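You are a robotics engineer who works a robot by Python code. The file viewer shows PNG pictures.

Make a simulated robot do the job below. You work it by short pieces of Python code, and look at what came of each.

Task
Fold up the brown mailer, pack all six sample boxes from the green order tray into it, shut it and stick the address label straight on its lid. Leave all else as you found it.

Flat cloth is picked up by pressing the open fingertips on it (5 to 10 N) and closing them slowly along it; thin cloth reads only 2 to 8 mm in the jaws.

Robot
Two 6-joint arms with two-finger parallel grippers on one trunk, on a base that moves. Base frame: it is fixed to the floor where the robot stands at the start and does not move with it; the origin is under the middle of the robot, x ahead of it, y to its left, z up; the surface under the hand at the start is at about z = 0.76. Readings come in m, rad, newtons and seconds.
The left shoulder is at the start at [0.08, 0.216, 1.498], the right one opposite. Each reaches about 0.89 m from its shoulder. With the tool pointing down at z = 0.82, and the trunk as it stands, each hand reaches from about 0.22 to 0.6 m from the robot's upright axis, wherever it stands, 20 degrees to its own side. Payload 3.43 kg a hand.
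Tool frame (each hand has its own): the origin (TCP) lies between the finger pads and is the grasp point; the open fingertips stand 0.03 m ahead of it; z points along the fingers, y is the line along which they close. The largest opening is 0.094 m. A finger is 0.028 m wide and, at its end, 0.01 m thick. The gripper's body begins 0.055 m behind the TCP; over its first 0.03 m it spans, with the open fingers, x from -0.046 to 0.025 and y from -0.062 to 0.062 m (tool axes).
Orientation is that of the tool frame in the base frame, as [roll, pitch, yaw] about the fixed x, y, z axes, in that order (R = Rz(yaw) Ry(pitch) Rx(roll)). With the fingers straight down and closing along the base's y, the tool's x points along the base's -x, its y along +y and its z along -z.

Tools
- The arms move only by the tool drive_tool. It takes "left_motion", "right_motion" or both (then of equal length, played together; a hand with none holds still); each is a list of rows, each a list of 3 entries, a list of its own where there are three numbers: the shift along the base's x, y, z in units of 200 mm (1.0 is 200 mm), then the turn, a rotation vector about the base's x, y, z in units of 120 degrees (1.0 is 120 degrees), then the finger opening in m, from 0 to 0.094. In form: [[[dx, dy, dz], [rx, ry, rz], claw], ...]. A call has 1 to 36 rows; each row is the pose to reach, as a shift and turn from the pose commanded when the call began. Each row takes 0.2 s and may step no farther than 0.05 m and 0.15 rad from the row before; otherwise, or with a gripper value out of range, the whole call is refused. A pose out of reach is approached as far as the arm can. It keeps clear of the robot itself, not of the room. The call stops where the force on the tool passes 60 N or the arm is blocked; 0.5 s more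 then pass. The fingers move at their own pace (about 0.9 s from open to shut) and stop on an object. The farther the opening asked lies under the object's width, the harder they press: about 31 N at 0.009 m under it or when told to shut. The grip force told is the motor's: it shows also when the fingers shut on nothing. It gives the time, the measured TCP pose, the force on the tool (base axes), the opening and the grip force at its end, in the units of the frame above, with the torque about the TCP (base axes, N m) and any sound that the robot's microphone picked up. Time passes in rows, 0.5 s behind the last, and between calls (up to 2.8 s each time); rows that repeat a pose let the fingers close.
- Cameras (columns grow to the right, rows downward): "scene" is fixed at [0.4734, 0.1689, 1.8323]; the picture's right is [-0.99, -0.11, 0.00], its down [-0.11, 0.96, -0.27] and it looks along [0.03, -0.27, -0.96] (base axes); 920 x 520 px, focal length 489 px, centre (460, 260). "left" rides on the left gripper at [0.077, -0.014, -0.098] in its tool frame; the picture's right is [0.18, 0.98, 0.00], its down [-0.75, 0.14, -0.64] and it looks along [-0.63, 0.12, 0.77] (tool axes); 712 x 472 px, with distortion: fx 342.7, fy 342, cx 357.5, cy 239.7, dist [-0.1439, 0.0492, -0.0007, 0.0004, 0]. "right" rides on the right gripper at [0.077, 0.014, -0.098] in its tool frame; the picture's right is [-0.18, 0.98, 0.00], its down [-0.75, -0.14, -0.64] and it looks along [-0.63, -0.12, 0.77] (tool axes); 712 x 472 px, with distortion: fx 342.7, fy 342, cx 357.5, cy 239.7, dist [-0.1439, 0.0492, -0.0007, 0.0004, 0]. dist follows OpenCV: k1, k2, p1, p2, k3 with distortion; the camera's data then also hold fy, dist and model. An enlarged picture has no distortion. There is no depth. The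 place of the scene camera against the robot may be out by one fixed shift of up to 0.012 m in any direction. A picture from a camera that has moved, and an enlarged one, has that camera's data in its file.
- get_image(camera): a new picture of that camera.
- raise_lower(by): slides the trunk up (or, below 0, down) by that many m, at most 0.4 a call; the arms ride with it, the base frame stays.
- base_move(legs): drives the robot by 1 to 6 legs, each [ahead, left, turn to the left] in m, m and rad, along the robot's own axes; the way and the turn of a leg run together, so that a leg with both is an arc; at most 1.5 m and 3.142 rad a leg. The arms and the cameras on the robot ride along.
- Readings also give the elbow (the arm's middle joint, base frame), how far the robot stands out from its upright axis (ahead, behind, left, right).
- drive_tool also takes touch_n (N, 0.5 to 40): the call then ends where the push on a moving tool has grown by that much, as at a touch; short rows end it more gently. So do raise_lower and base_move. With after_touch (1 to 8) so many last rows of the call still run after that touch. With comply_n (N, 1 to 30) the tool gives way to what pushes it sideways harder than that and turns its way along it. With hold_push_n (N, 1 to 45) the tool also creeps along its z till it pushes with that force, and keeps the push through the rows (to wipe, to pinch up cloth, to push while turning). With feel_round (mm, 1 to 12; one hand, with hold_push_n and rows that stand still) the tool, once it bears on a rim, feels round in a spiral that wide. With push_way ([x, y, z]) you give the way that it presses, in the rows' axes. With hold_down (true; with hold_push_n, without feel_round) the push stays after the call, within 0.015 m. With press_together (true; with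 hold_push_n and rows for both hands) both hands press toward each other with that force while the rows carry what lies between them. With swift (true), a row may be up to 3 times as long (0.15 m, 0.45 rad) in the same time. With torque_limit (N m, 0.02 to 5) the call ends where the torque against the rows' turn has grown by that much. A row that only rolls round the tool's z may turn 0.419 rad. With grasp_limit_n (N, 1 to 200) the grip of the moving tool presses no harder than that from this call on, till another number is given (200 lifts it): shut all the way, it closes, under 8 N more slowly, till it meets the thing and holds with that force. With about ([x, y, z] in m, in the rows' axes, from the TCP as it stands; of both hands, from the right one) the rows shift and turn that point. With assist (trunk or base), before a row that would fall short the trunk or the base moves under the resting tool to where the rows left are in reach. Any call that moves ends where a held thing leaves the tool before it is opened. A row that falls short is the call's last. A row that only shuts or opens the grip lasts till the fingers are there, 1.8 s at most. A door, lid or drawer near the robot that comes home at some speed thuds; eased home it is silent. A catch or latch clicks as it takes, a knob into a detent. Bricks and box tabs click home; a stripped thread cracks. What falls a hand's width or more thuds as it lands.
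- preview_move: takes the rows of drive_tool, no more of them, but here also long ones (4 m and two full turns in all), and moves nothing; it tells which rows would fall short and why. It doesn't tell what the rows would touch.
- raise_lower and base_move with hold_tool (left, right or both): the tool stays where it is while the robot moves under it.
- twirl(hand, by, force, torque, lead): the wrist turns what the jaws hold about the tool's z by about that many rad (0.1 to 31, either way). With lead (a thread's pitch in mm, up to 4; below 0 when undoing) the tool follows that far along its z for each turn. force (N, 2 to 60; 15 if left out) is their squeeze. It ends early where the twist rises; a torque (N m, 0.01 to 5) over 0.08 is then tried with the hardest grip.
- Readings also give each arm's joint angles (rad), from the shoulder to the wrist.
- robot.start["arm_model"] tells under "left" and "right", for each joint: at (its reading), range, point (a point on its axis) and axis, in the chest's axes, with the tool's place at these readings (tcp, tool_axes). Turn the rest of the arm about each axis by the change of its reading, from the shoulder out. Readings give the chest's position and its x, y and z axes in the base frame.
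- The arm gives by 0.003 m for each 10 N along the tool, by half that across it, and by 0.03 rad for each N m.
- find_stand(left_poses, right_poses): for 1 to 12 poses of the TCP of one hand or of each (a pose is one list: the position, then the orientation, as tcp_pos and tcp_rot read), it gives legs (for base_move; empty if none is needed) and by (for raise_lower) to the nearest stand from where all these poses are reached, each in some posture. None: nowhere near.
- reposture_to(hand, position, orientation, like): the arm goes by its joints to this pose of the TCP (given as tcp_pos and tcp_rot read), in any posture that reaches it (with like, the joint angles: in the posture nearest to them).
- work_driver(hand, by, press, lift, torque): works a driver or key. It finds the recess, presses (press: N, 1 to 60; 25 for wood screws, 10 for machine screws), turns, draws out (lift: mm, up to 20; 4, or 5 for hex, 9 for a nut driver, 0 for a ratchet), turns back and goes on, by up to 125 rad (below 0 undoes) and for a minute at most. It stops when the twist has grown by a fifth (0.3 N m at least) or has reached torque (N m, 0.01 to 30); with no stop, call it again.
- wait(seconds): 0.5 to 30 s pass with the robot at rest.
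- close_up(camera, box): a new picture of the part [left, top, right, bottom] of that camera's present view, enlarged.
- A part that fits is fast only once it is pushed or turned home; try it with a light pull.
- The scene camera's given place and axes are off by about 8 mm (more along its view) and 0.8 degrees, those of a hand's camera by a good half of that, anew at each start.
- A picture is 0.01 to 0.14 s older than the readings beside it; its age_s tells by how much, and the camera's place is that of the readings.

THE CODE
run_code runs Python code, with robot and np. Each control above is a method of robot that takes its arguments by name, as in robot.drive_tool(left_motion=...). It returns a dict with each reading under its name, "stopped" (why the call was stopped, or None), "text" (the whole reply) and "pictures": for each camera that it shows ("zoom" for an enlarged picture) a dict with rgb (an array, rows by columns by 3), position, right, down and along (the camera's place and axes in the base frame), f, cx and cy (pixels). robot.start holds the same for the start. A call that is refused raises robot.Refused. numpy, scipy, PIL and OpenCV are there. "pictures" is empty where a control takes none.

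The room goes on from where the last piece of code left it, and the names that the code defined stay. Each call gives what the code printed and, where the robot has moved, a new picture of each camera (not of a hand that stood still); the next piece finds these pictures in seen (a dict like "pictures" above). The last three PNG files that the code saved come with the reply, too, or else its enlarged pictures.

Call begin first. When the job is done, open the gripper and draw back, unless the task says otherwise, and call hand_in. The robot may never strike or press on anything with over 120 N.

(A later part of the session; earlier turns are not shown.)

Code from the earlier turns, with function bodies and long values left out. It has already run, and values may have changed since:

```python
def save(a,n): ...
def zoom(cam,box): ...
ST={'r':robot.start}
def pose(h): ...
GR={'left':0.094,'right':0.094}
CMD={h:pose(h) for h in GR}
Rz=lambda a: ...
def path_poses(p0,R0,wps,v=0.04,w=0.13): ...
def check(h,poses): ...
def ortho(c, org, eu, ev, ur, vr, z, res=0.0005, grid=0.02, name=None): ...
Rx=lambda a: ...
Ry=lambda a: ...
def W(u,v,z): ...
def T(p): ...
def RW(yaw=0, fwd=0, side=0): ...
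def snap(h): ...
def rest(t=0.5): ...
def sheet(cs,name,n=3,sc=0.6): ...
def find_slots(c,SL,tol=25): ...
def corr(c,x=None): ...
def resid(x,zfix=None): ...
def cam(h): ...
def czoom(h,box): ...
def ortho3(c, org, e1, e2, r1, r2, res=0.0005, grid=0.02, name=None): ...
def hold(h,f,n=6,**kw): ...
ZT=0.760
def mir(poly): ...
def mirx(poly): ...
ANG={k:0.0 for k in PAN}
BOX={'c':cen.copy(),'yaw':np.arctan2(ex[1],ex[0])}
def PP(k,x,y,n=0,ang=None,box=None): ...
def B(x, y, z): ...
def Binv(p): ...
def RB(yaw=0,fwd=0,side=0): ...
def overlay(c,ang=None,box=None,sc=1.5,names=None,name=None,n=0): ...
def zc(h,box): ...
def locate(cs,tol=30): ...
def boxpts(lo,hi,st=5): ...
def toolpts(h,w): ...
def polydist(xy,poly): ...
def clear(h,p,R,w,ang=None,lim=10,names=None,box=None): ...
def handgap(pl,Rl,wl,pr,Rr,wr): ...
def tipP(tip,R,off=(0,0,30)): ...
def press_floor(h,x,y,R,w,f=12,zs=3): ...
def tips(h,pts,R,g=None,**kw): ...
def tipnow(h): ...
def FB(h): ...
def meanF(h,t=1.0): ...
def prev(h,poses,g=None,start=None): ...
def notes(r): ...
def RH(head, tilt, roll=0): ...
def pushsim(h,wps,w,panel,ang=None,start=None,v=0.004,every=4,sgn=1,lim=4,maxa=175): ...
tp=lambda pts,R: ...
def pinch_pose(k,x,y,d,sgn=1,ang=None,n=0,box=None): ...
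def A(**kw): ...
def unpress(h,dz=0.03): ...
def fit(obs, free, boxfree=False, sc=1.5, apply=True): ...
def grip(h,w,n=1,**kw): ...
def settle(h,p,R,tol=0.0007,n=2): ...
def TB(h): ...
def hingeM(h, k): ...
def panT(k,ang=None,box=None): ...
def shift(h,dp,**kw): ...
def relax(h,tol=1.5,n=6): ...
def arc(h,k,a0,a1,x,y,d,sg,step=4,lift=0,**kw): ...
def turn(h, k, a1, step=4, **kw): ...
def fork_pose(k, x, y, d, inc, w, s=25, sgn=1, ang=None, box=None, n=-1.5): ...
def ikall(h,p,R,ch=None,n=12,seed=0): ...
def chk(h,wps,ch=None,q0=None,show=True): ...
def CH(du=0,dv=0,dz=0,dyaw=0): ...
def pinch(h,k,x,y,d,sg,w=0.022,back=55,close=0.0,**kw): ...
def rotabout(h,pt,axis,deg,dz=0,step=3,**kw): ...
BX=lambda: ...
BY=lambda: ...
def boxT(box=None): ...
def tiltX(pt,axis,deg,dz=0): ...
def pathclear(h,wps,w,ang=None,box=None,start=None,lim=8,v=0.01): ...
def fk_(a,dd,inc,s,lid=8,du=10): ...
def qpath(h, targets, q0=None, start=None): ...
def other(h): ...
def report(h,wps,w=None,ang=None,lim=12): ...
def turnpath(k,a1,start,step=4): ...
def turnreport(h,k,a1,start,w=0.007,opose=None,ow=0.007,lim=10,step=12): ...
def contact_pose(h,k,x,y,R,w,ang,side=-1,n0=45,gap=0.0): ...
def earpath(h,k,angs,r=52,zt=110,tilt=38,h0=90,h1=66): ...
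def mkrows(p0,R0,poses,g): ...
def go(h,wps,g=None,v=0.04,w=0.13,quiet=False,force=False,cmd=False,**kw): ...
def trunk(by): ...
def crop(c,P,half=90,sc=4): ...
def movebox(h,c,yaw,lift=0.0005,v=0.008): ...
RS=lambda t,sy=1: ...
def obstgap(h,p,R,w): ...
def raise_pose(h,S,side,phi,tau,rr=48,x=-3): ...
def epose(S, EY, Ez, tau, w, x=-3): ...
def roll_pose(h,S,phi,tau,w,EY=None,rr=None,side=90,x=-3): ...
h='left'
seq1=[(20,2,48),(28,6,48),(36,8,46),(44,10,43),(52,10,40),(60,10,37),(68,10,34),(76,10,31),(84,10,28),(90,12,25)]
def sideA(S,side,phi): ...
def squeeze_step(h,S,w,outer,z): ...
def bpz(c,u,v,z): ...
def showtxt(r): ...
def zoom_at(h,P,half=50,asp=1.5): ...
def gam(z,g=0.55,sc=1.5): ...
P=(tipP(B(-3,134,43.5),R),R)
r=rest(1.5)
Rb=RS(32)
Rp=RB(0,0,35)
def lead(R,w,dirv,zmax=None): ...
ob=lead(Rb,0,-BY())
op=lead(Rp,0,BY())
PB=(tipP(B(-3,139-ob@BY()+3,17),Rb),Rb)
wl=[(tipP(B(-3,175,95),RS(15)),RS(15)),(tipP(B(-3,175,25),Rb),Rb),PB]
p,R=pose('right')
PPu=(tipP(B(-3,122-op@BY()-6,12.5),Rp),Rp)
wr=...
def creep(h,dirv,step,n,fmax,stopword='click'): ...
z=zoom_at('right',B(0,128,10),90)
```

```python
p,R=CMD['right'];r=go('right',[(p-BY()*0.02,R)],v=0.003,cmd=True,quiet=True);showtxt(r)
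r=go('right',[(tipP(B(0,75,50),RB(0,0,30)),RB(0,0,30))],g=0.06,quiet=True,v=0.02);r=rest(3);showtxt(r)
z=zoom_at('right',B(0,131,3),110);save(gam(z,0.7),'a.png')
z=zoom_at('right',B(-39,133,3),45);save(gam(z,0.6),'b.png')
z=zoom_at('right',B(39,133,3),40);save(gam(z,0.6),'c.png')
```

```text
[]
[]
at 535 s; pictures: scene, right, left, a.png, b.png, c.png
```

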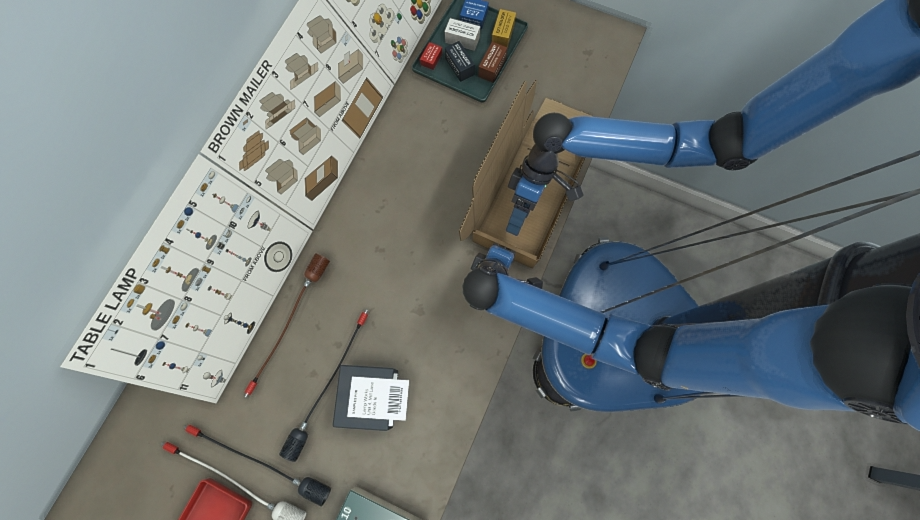

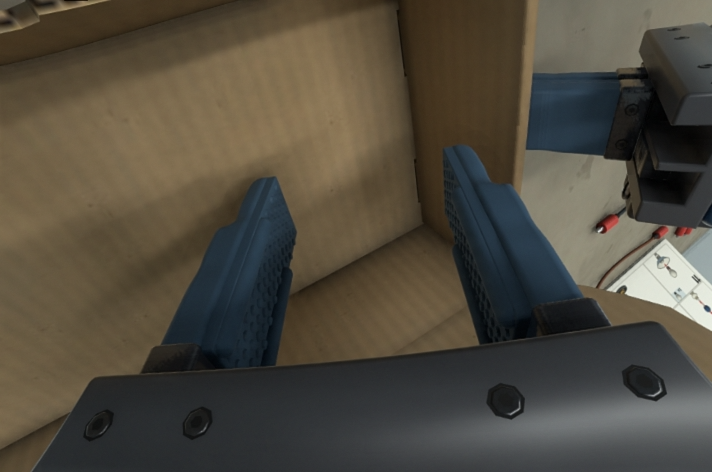

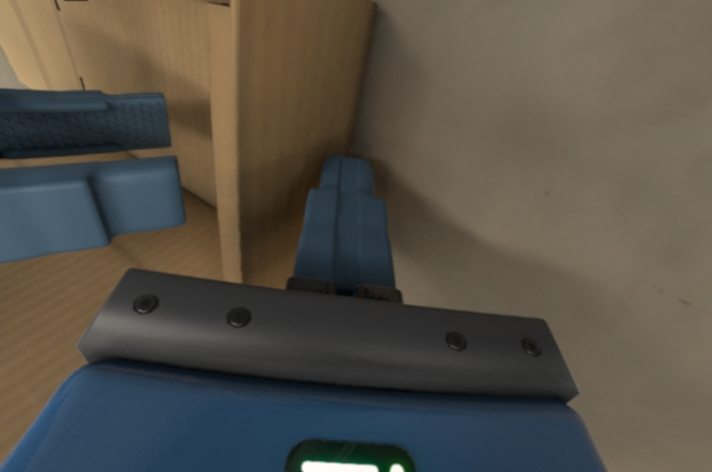

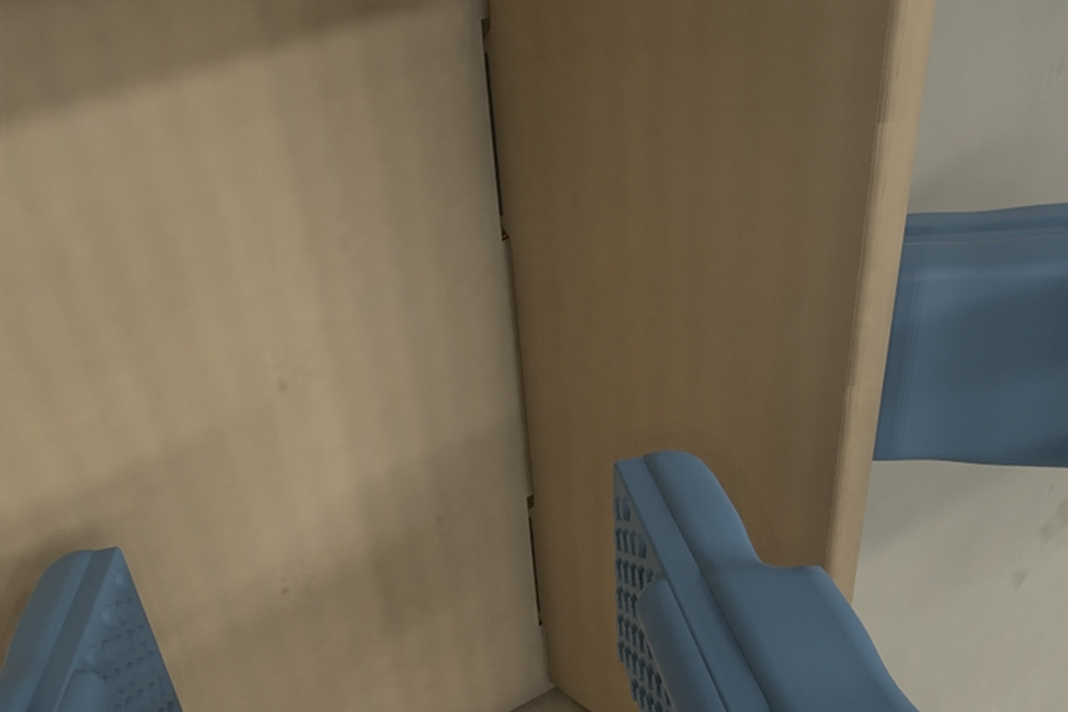

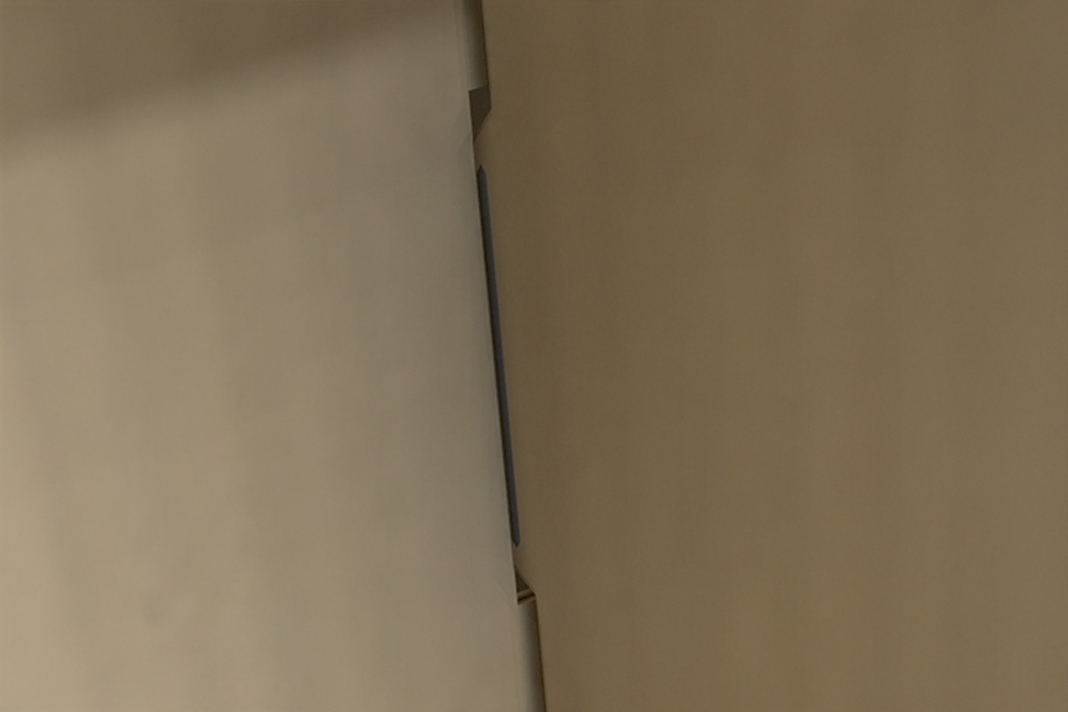

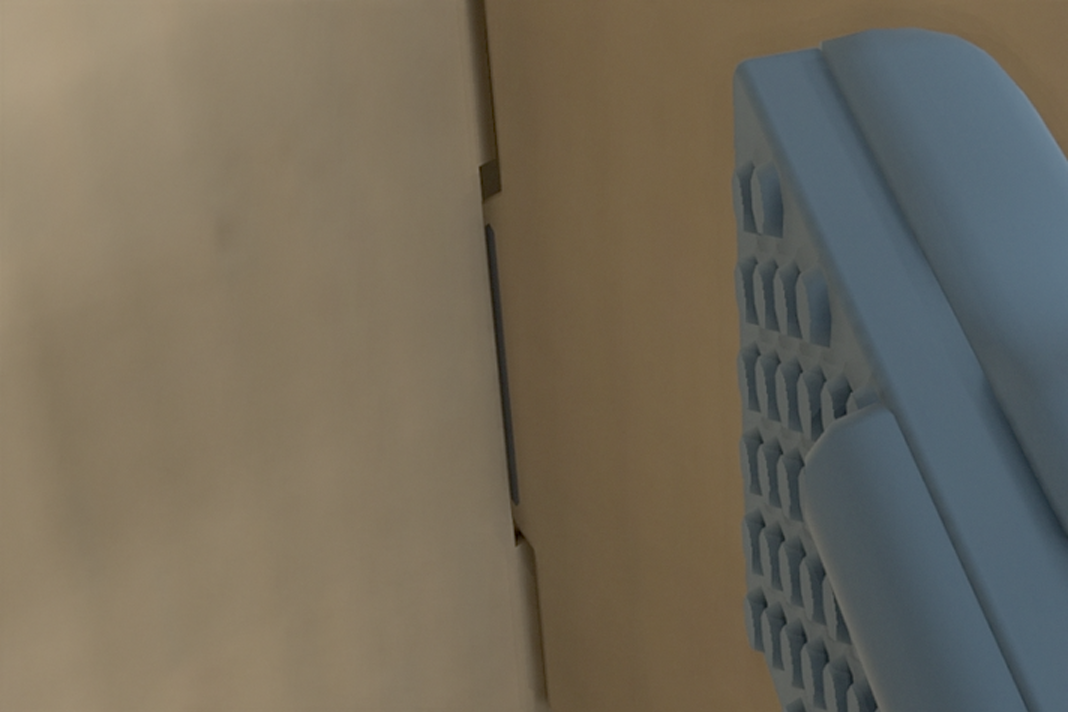

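```python
go('left',[(tipP(B(-3,185,25),Rb),Rb),(tipP(B(-3,240,90),Rb),Rb)],quiet=True,v=0.02)
z=zc('scene',[420,100,620,330])
R=RB(0,0,8)
go('right',[(tipP(B(0,80,95),RB(0,0,20)),RB(0,0,20))],quiet=True)
z=zc('scene',[420,100,620,330]);BOX['c']=BOX['c']+BY()*0.003;locate([z,cam('right')]);overlay(z,name='a.png')
go('right',[(tipP(B(0,127,85),R),R)],g=0.0,quiet=True);settle('right',tipP(B(0,127,85),R),R)
r=go('right',[(tipP(B(0,127,62),R),R)],v=0.001,touch_n=3,quiet=True);print(tipnow('right'))
r=hold('right',12,n=10);showtxt(r);print(tipnow('right'),FB('right'))
z=zoom_at('right',B(-39,131,3),60);save(gam(z,0.6),'b.png')
unpress('right',0.02);r=rest(1);showtxt(r)
```

```text
too few [('RF', array([ 0.2889, -0.3926,  0.763 ]))]
  >> ["stopped in row 17 (right hand): the force on the tool changed by as much as was asked; the commanded pose now lies on the row's line, as far along as the tool got"]
[  1.2298 126.7764  71.5002]
['heard: click, click']
[  1.3564 126.7727  69.7088] [-0.9556 -2.2495 10.32  ]
[]
at 548 s; pictures: scene, right, left, a.png, b.png
```

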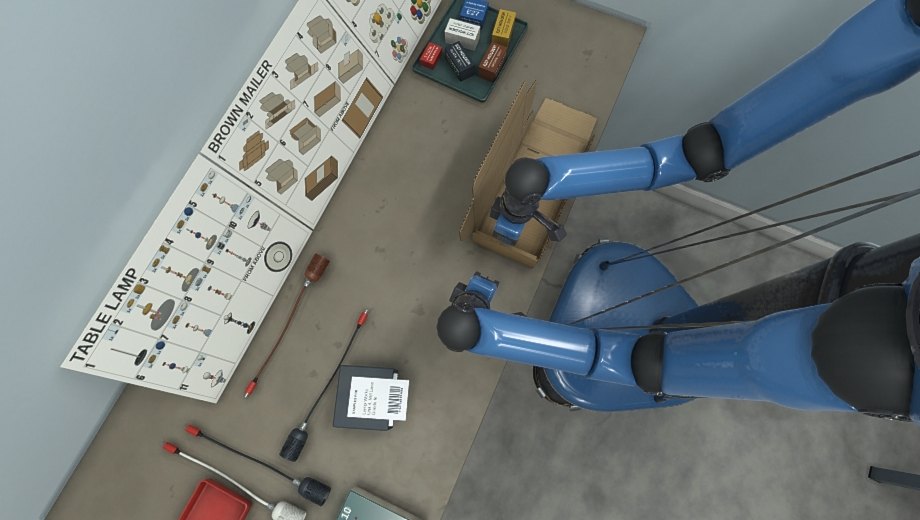

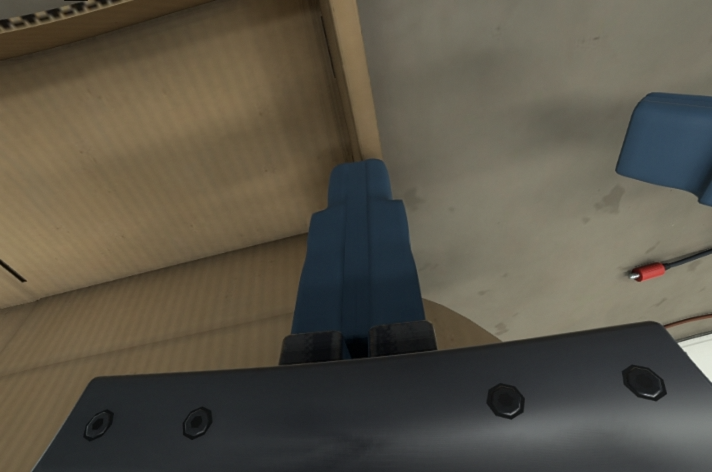

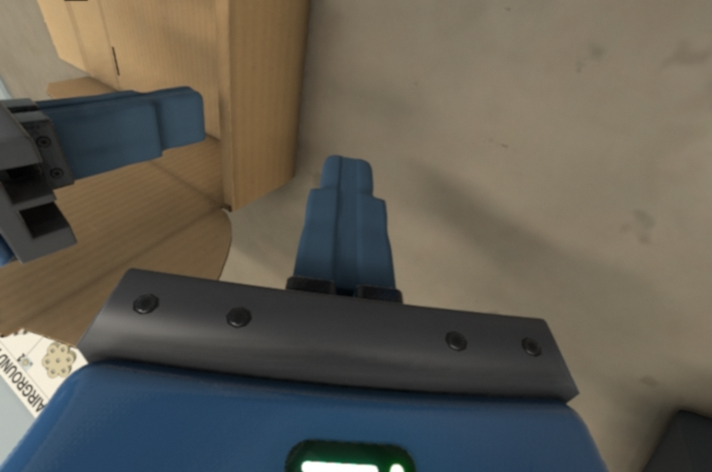

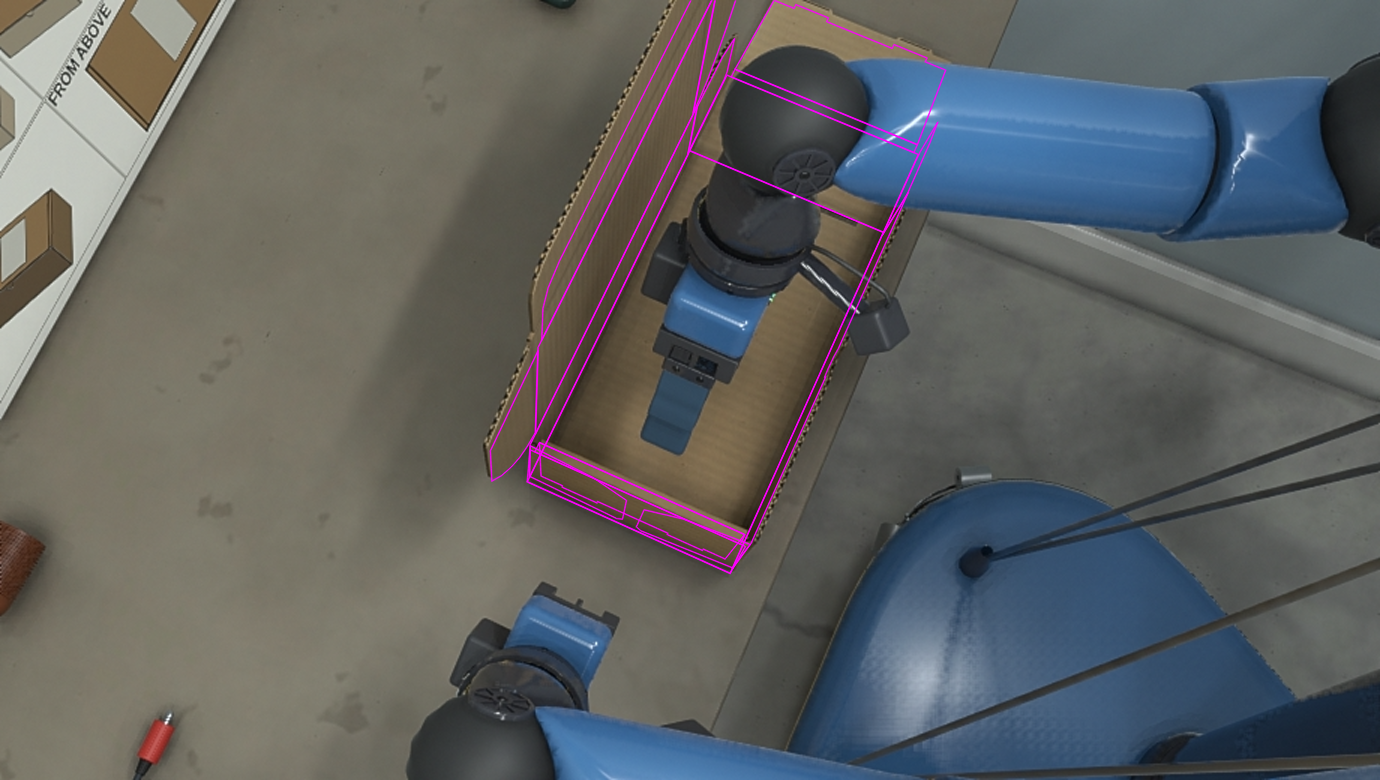

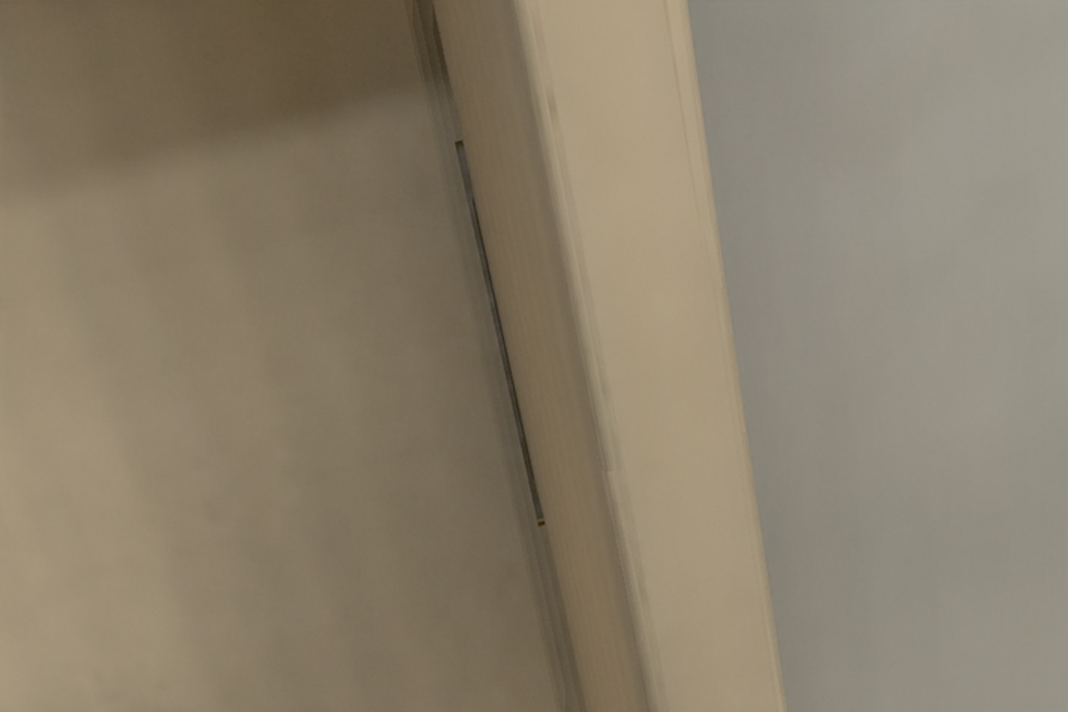

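```python
import inspect
print(seq1)
c=cam('scene'); save(c['rgb'],'s.png') if False else None
```

```text
[(20, 2, 48), (28, 6, 48), (36, 8, 46), (44, 10, 43), (52, 10, 40), (60, 10, 37), (68, 10, 34), (76, 10, 31), (84, 10, 28), (90, 12, 25)]
at 548 s; pictures: none, as the robot has not moved
```

```python
c=cam('scene');save(c['rgb'],'s.png')
z=zc('scene',[420,100,620,330]);overlay(z,name='o1.png')
tips()
```

```text
Traceback (most recent call last):
  File "code91", line 3, in <module>
    tips()
    ~~~~^^
TypeError: tips() missing 3 required positional arguments: 'h', 'pts', and 'R'
at 548 s; pictures: s.png, o1.png
```

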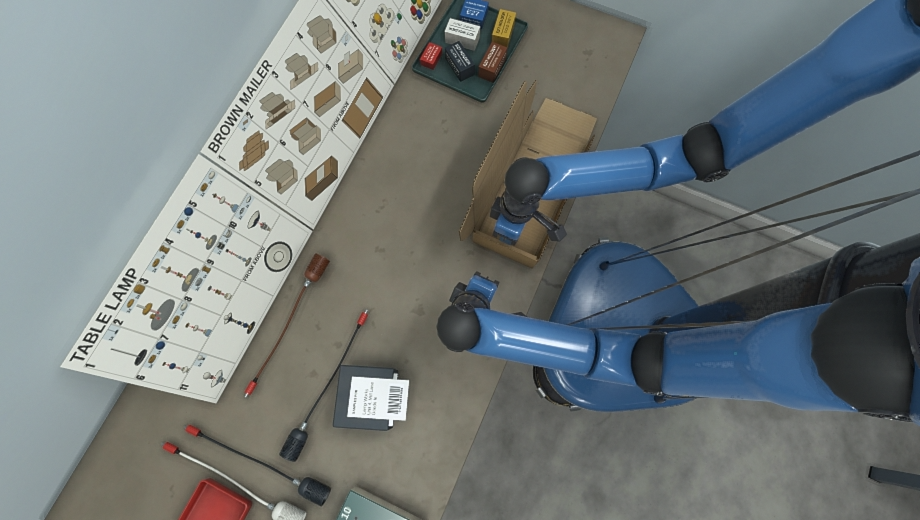

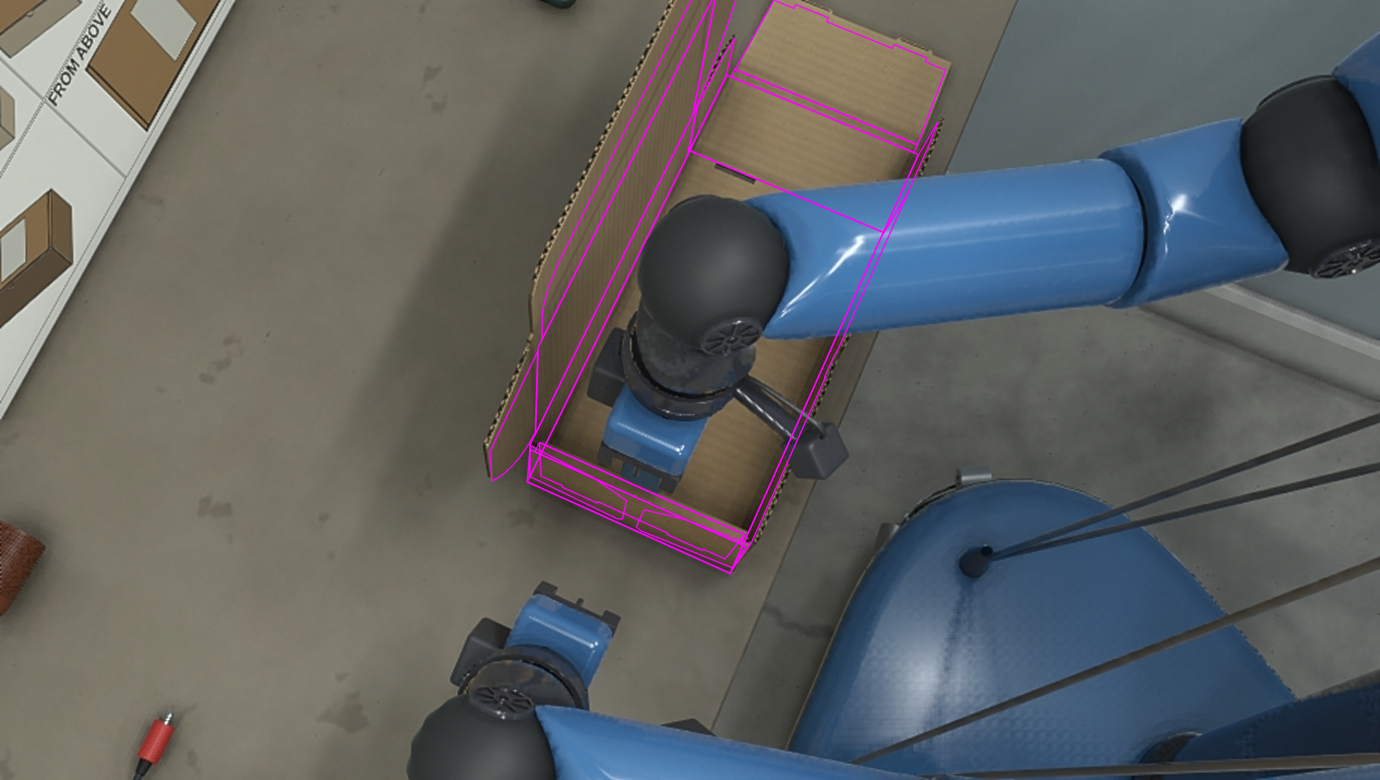

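```python
z=zoom('scene',[200,0,420,230]);save(np.rot90(z['rgb'],-1),'sheet.png')
for h in GR: print(h,np.round(ST['r'][h+'_joint angles'],2),tipnow(h).round(1))
print(ST['r']['text'])
```

```text
left [ 0.26  0.06  0.    1.62  0.56 -1.81 -0.17] [ -2.  236.4  90.7]
right [-0.62  0.26  0.    1.45  0.11 -1.63  0.64] [  1.8 126.7  85.5]
time: 548.4
left_tcp_pos: [0.4495, -0.0372, 0.8761]
left_tcp_rot: [-2.58, 0.001, 2.815]
left_force: [-0.5, 0.1, 0.1]
left_mean force: [0.24, 0.07, 0.04]
left_ft_torque: [0.0, 0.01, 0.0]
left_gripper_width: 0.0001
left_grasp_force: 24.2
left_joint angles: [0.255, 0.063, 0.0, 1.621, 0.559, -1.808, -0.169]
left_elbow: [0.1664, 0.0882, 1.0492]
right_tcp_pos: [0.4118, -0.1615, 0.8752]
right_tcp_rot: [3.0, 0.001, 2.818]
right_force: [0.2, -0.2, 0.2]
right_mean force: [-0.14, 0.13, -0.02]
right_ft_torque: [0.02, -0.03, -0.03]
right_gripper_width: 0.0003
right_grasp_force: 20.8
right_joint angles: [-0.616, 0.265, 0.0, 1.449, 0.113, -1.628, 0.637]
right_elbow: [0.0999, -0.2837, 1.0703]
trunk travel left (down, up): [-0.741, 0.099]
robot x, y, heading: [-0.0389, -0.0927, -0.315]
stands out: [0.501, 0.371, 0.369, 0.383]
chest position: [-0.0369, -0.0917, 1.4096]
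chest axes: [[0.9513, -0.3082, -0.0003], [0.3082, 0.9513, -0.0001], [0.0003, 0.0, 1.0]]
at 548 s; pictures: sheet.png
```

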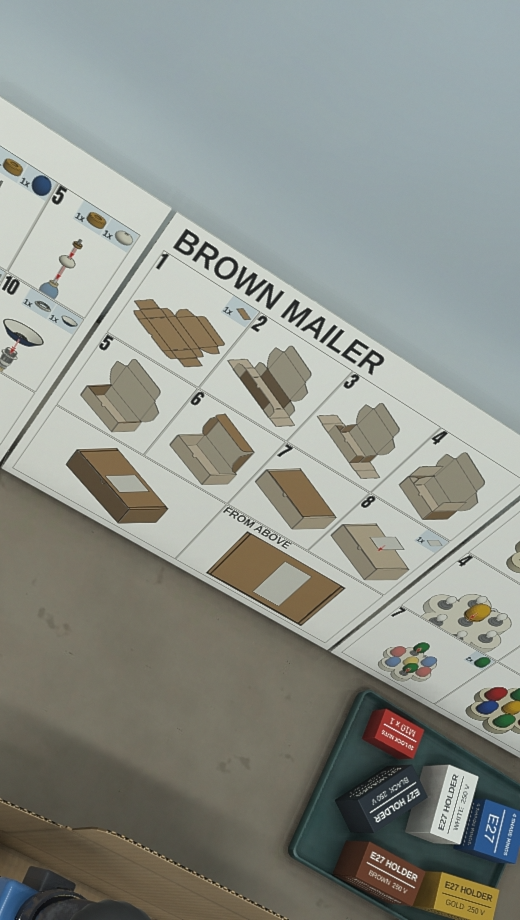

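```python
Rr=RB(0,0,8)
wps=[(tipP(B(-15,127,130),Rr),Rr),(tipP(B(-25,-120,130),Rr),Rr)]
Rh=RH(90,25,0)
wps+= [(tipP(B(-10,-260,130),Rh),Rh)]
report('right',wps)
chk('right',wps)
P=pinch_pose('front',-105,70,-15,1)
print(Binv(P[0]),P[1].round(2))
print([q.round(2) for q in ikall('left',*P)])
```

```text
right clear {} handgap 81 zmin 124 every row is in reach
    0.0 0.23 [-0.64  0.24  0.    1.62  0.11 -1.78  0.67]
    0.0 0.09 [-0.04 -0.02  0.    1.95  0.15 -1.92  0.1 ]
    0.0027 0.0 [ 0.5   0.14  0.    1.7   0.42 -2.01 -1.91]
[-77.0583  77.7646  60.4418] [[ 0.32  0.95 -0.05]
 [ 0.91 -0.32 -0.26]
 [-0.26  0.03 -0.97]]
[array([-0.44, -0.12,  0.  ,  1.72,  0.22, -1.46, -1.15])]
at 548 s; pictures: scene
```

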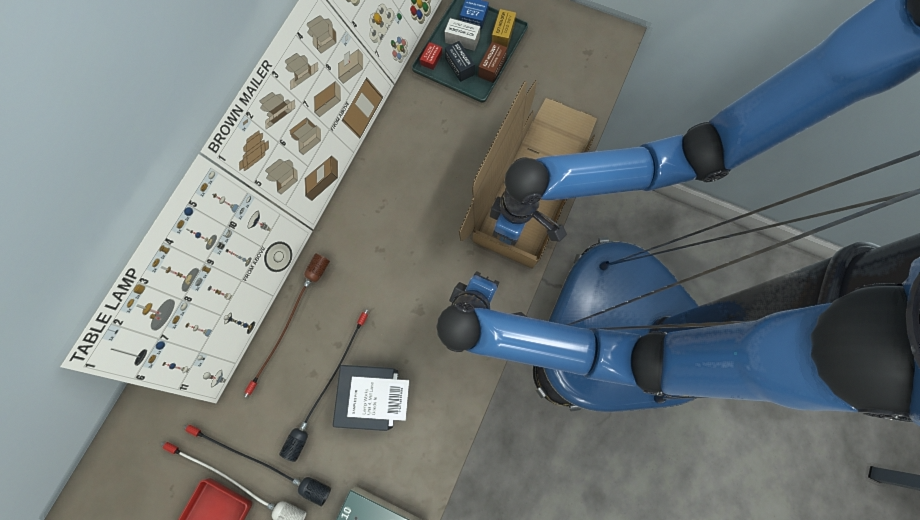

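```python
go('right',wps[:2],quiet=True)
pre=(P[0]-P[1][:,2]*0.06,P[1])
wl=qpath('left',[(tipP(B(-30,220,125),RS(15)),RS(15)),pre])
report('left',wl,0.022)
```

```text
left clear {} handgap 148 zmin 85 every row is in reach
at 551 s; pictures: scene, right
```

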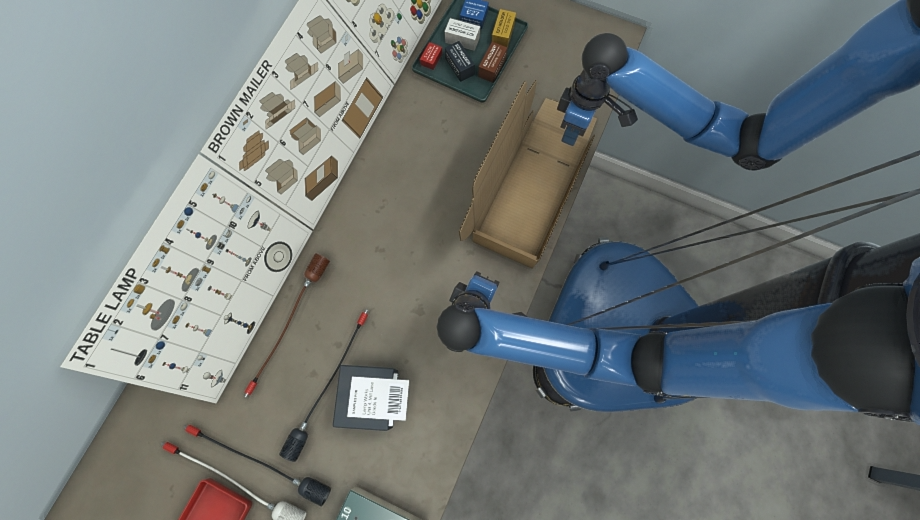

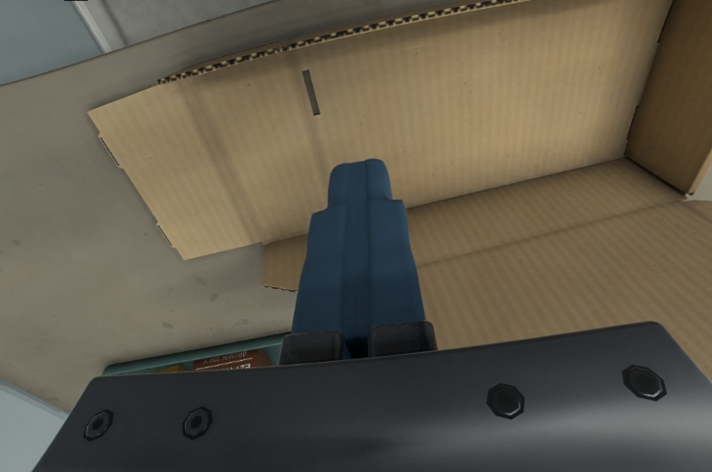

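```python
c=cam('right');overlay(c,name='o1.png')
z=zc('scene',[420,70,660,290]);overlay(z,name='o2.png')
z=zoom('right',[560,0,712,200]);save(z['rgb'],'z.png')
```

```text
at 551 s; pictures: o1.png, o2.png, z.png
```

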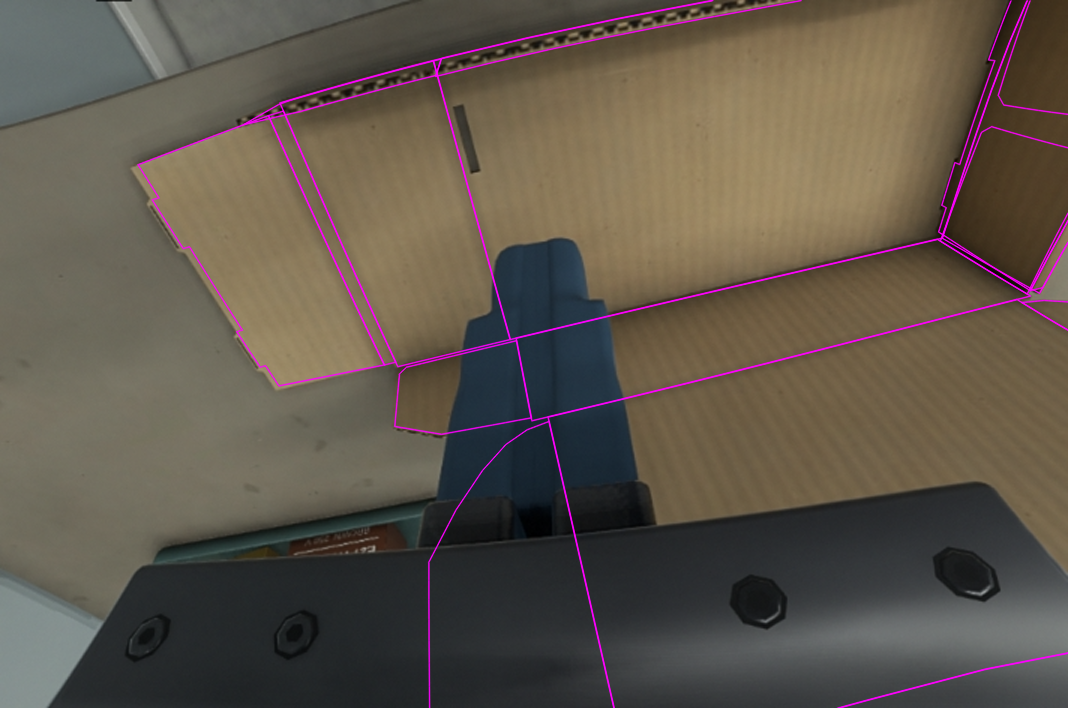

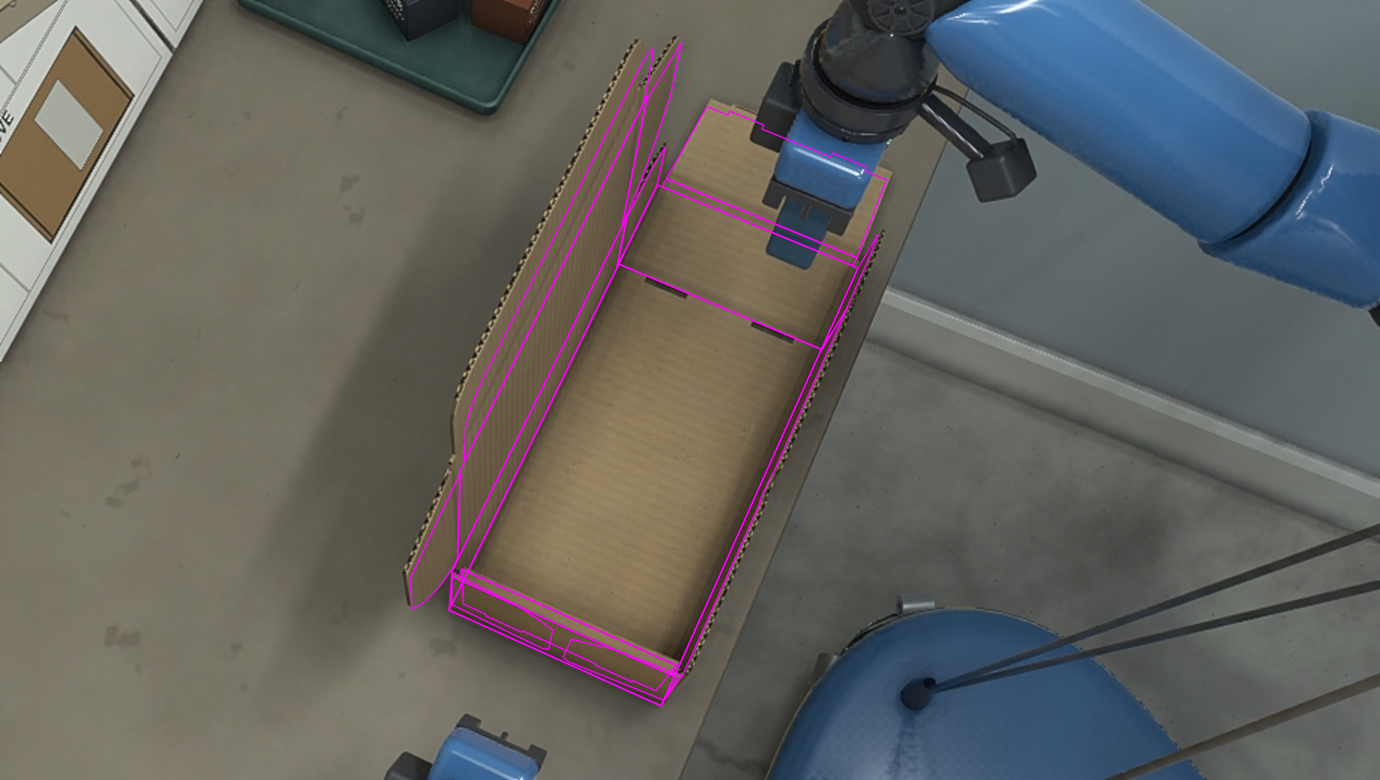

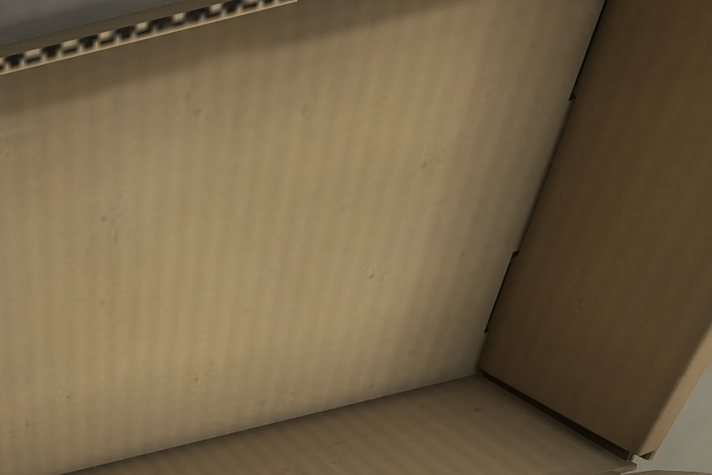

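```python
ANG['front']=88.5;ANG['back']=87.5
go('left',wl,g=0.022,quiet=True)
c=cam('left');overlay(c,name='o1.png')
print(clear('left',*pinch_pose('front',-105,70,-15,1),0.022))
```

```text
{'f+/front': 9.5, 'f-/front': 9.5}
at 555 s; pictures: scene, left, o1.png
```

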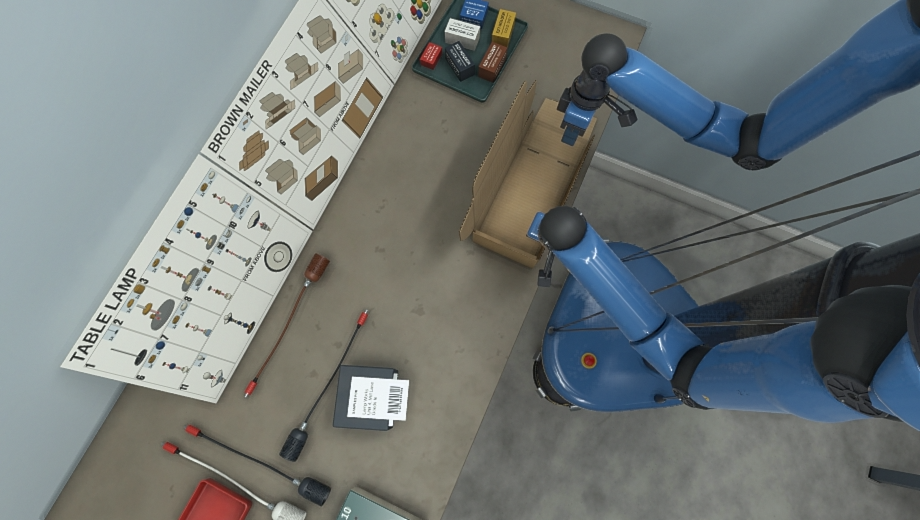

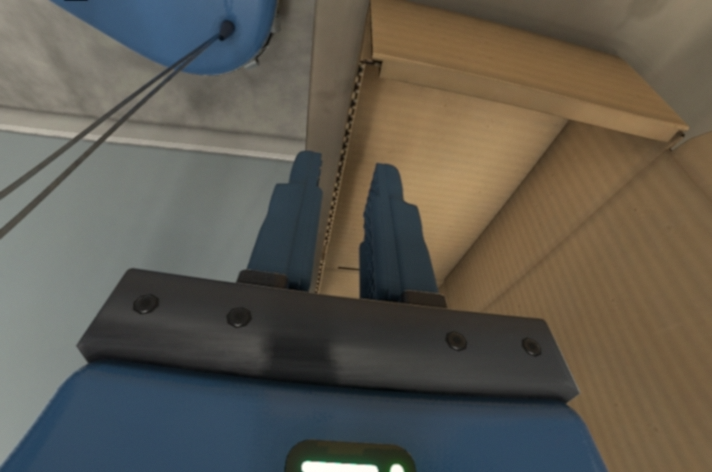

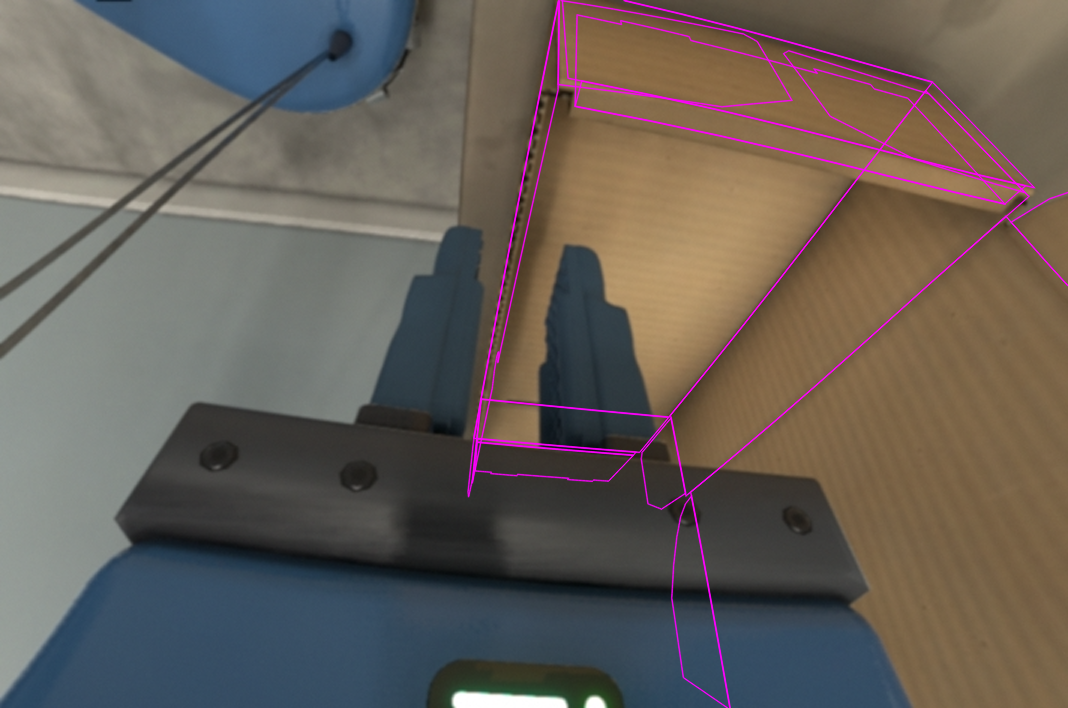

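```python
pinch('left','front',-105,70,-15,1)
tc=T(BOX['c']);print(tc)
movebox('left',W(tc[0]+0.002,tc[1]+0.080,ZT),BOX['yaw'])
c=cam('right');z=zc('scene',[420,90,660,310]);locate([z,c])
overlay(c,name='o1.png');overlay(z,name='o2.png')
```

```text
pinched w 0.007 F [ 0.1 -0.1  1.1] [-76.9  77.1  61.3] [-76.5  77.8  60.5]
[ 0.44  -0.145  0.76 ]
moved [-0.2 -1.4  2.8]
['RF', 'RB', 'RF', 'RB'] res [ 0.1  0.7 -0.1  0.7 -0.2 -0.7  0.2 -0.7] T [ 0.4409 -0.067   0.76  ] yaw -0.15
at 562 s; pictures: scene, left, o1.png, o2.png
```

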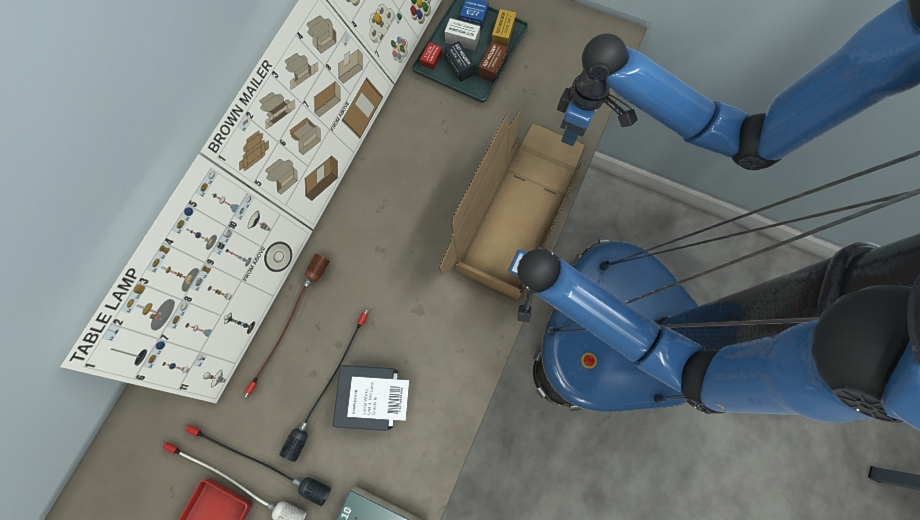

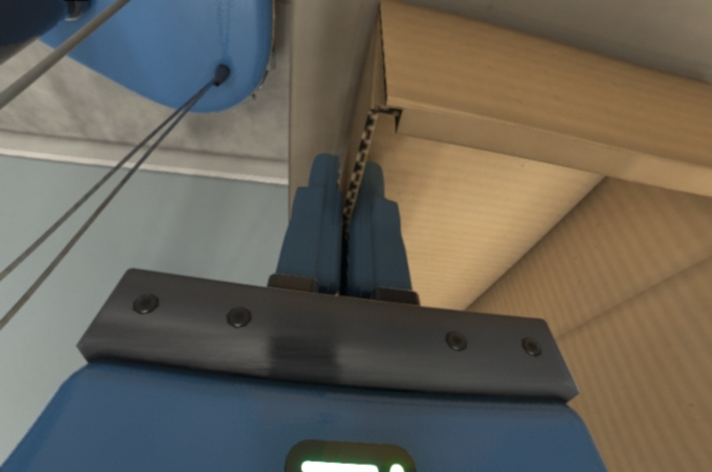

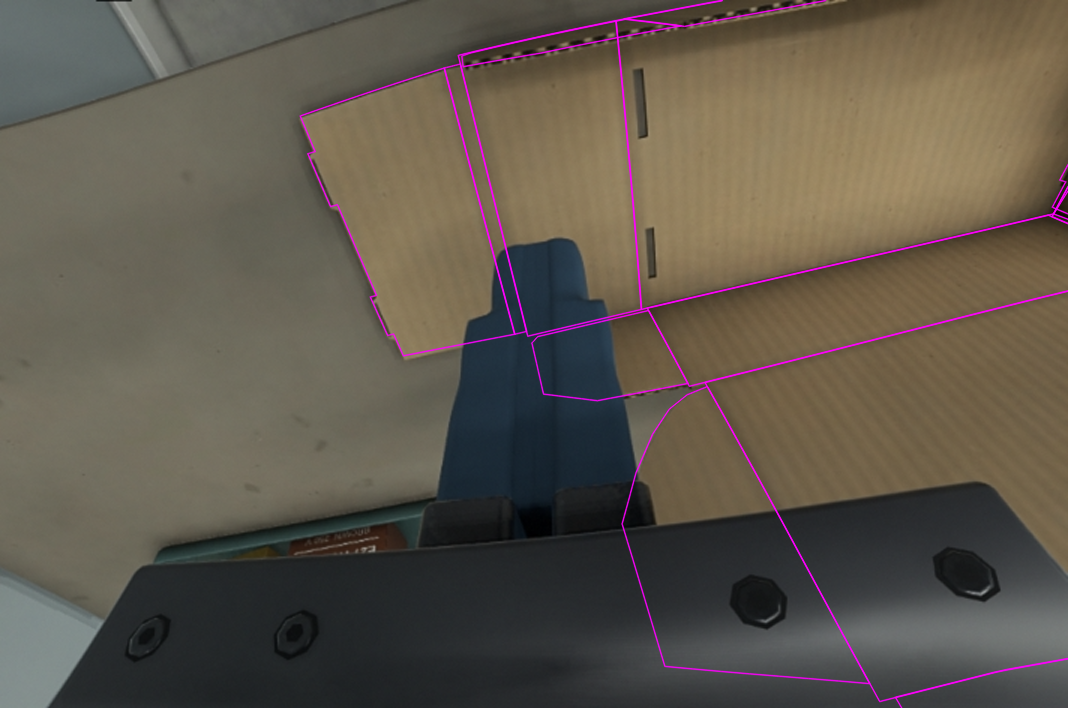

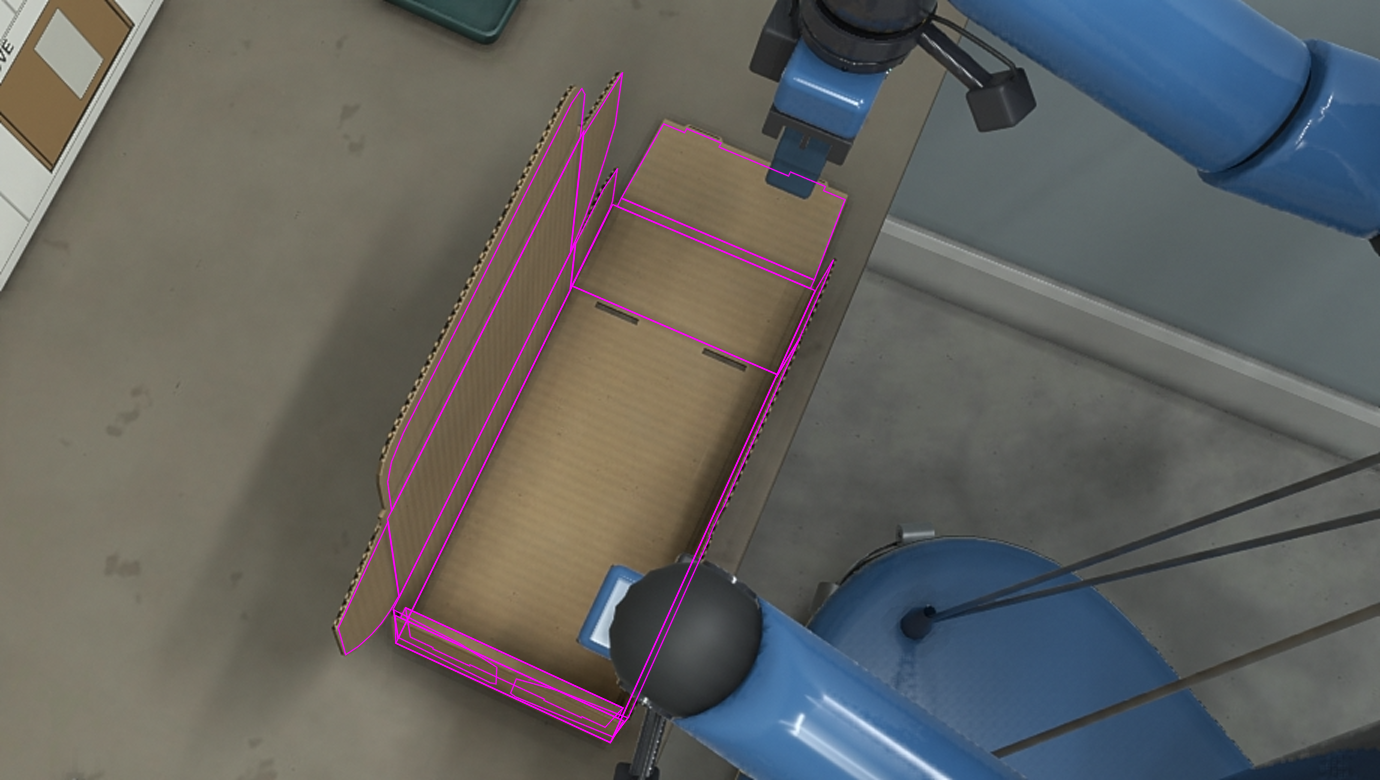

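```python
h='right';k='eBR'
angs=list(range(-8,123,10))
ep=earpath(h,k,angs)
st=earpath(h,k,[-12])[0]
up=(st[0]+np.array([0,0,0.055])-BY()*0.06,st[1])
mid=(tipP(B(10,-270,110),RH(90,30,0)),RH(90,30,0))
st2=(st[0]-BY()*0.06,st[1])
wa=qpath(h,[mid,up])+[st2,st]
report(h,wa,0.0)
for a,(p,R) in zip(angs,ep):
    print(a,{kk:v for kk,v in clear(h,p,R,0,A(**{k:a}),lim=10).items() if not (kk[0]=='f' and kk.endswith('/'+k))},round(handgap(*pose('left'),0.007,p,R,0)))
chk(h,[mid,up,st]+ep[::3]+ep[-1:]);
```

```text
right clear {'f+/eBR': 10.3} handgap 230 zmin 27 every row is in reach
-8 {} 274
2 {} 271
12 {} 268
22 {} 264
32 {} 260
42 {} 252
52 {} 244
62 {} 234
72 {} 223
82 {} 213
92 {} 203
102 {} 193
112 {} 182
122 {} 174
    0.0 0.11 [ 0.37  0.12  0.    1.63  0.52 -1.9  -1.79]
    0.0 0.16 [ 0.3   0.39  0.    1.13  0.64 -1.71 -1.83]
    0.0 0.37 [ 0.18  0.39  0.    0.95  0.65 -1.49 -1.84]
    0.0 0.5 [ 0.18  0.38  0.    0.97  0.65 -1.5  -1.84]
    0.0 0.48 [ 0.21  0.25  0.    1.17  0.66 -1.52 -1.76]
    0.0 0.52 [ 0.2   0.08  0.    1.39  0.67 -1.44 -1.57]
    0.0 0.62 [ 0.14 -0.04  0.    1.53  0.65 -1.33 -1.38]
    0.0 0.73 [ 0.05 -0.06  0.    1.55  0.64 -1.28 -1.31]
    0.0 0.75 [ 0.02 -0.05  0.    1.55  0.63 -1.26 -1.29]
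at 562 s; pictures: scene
```

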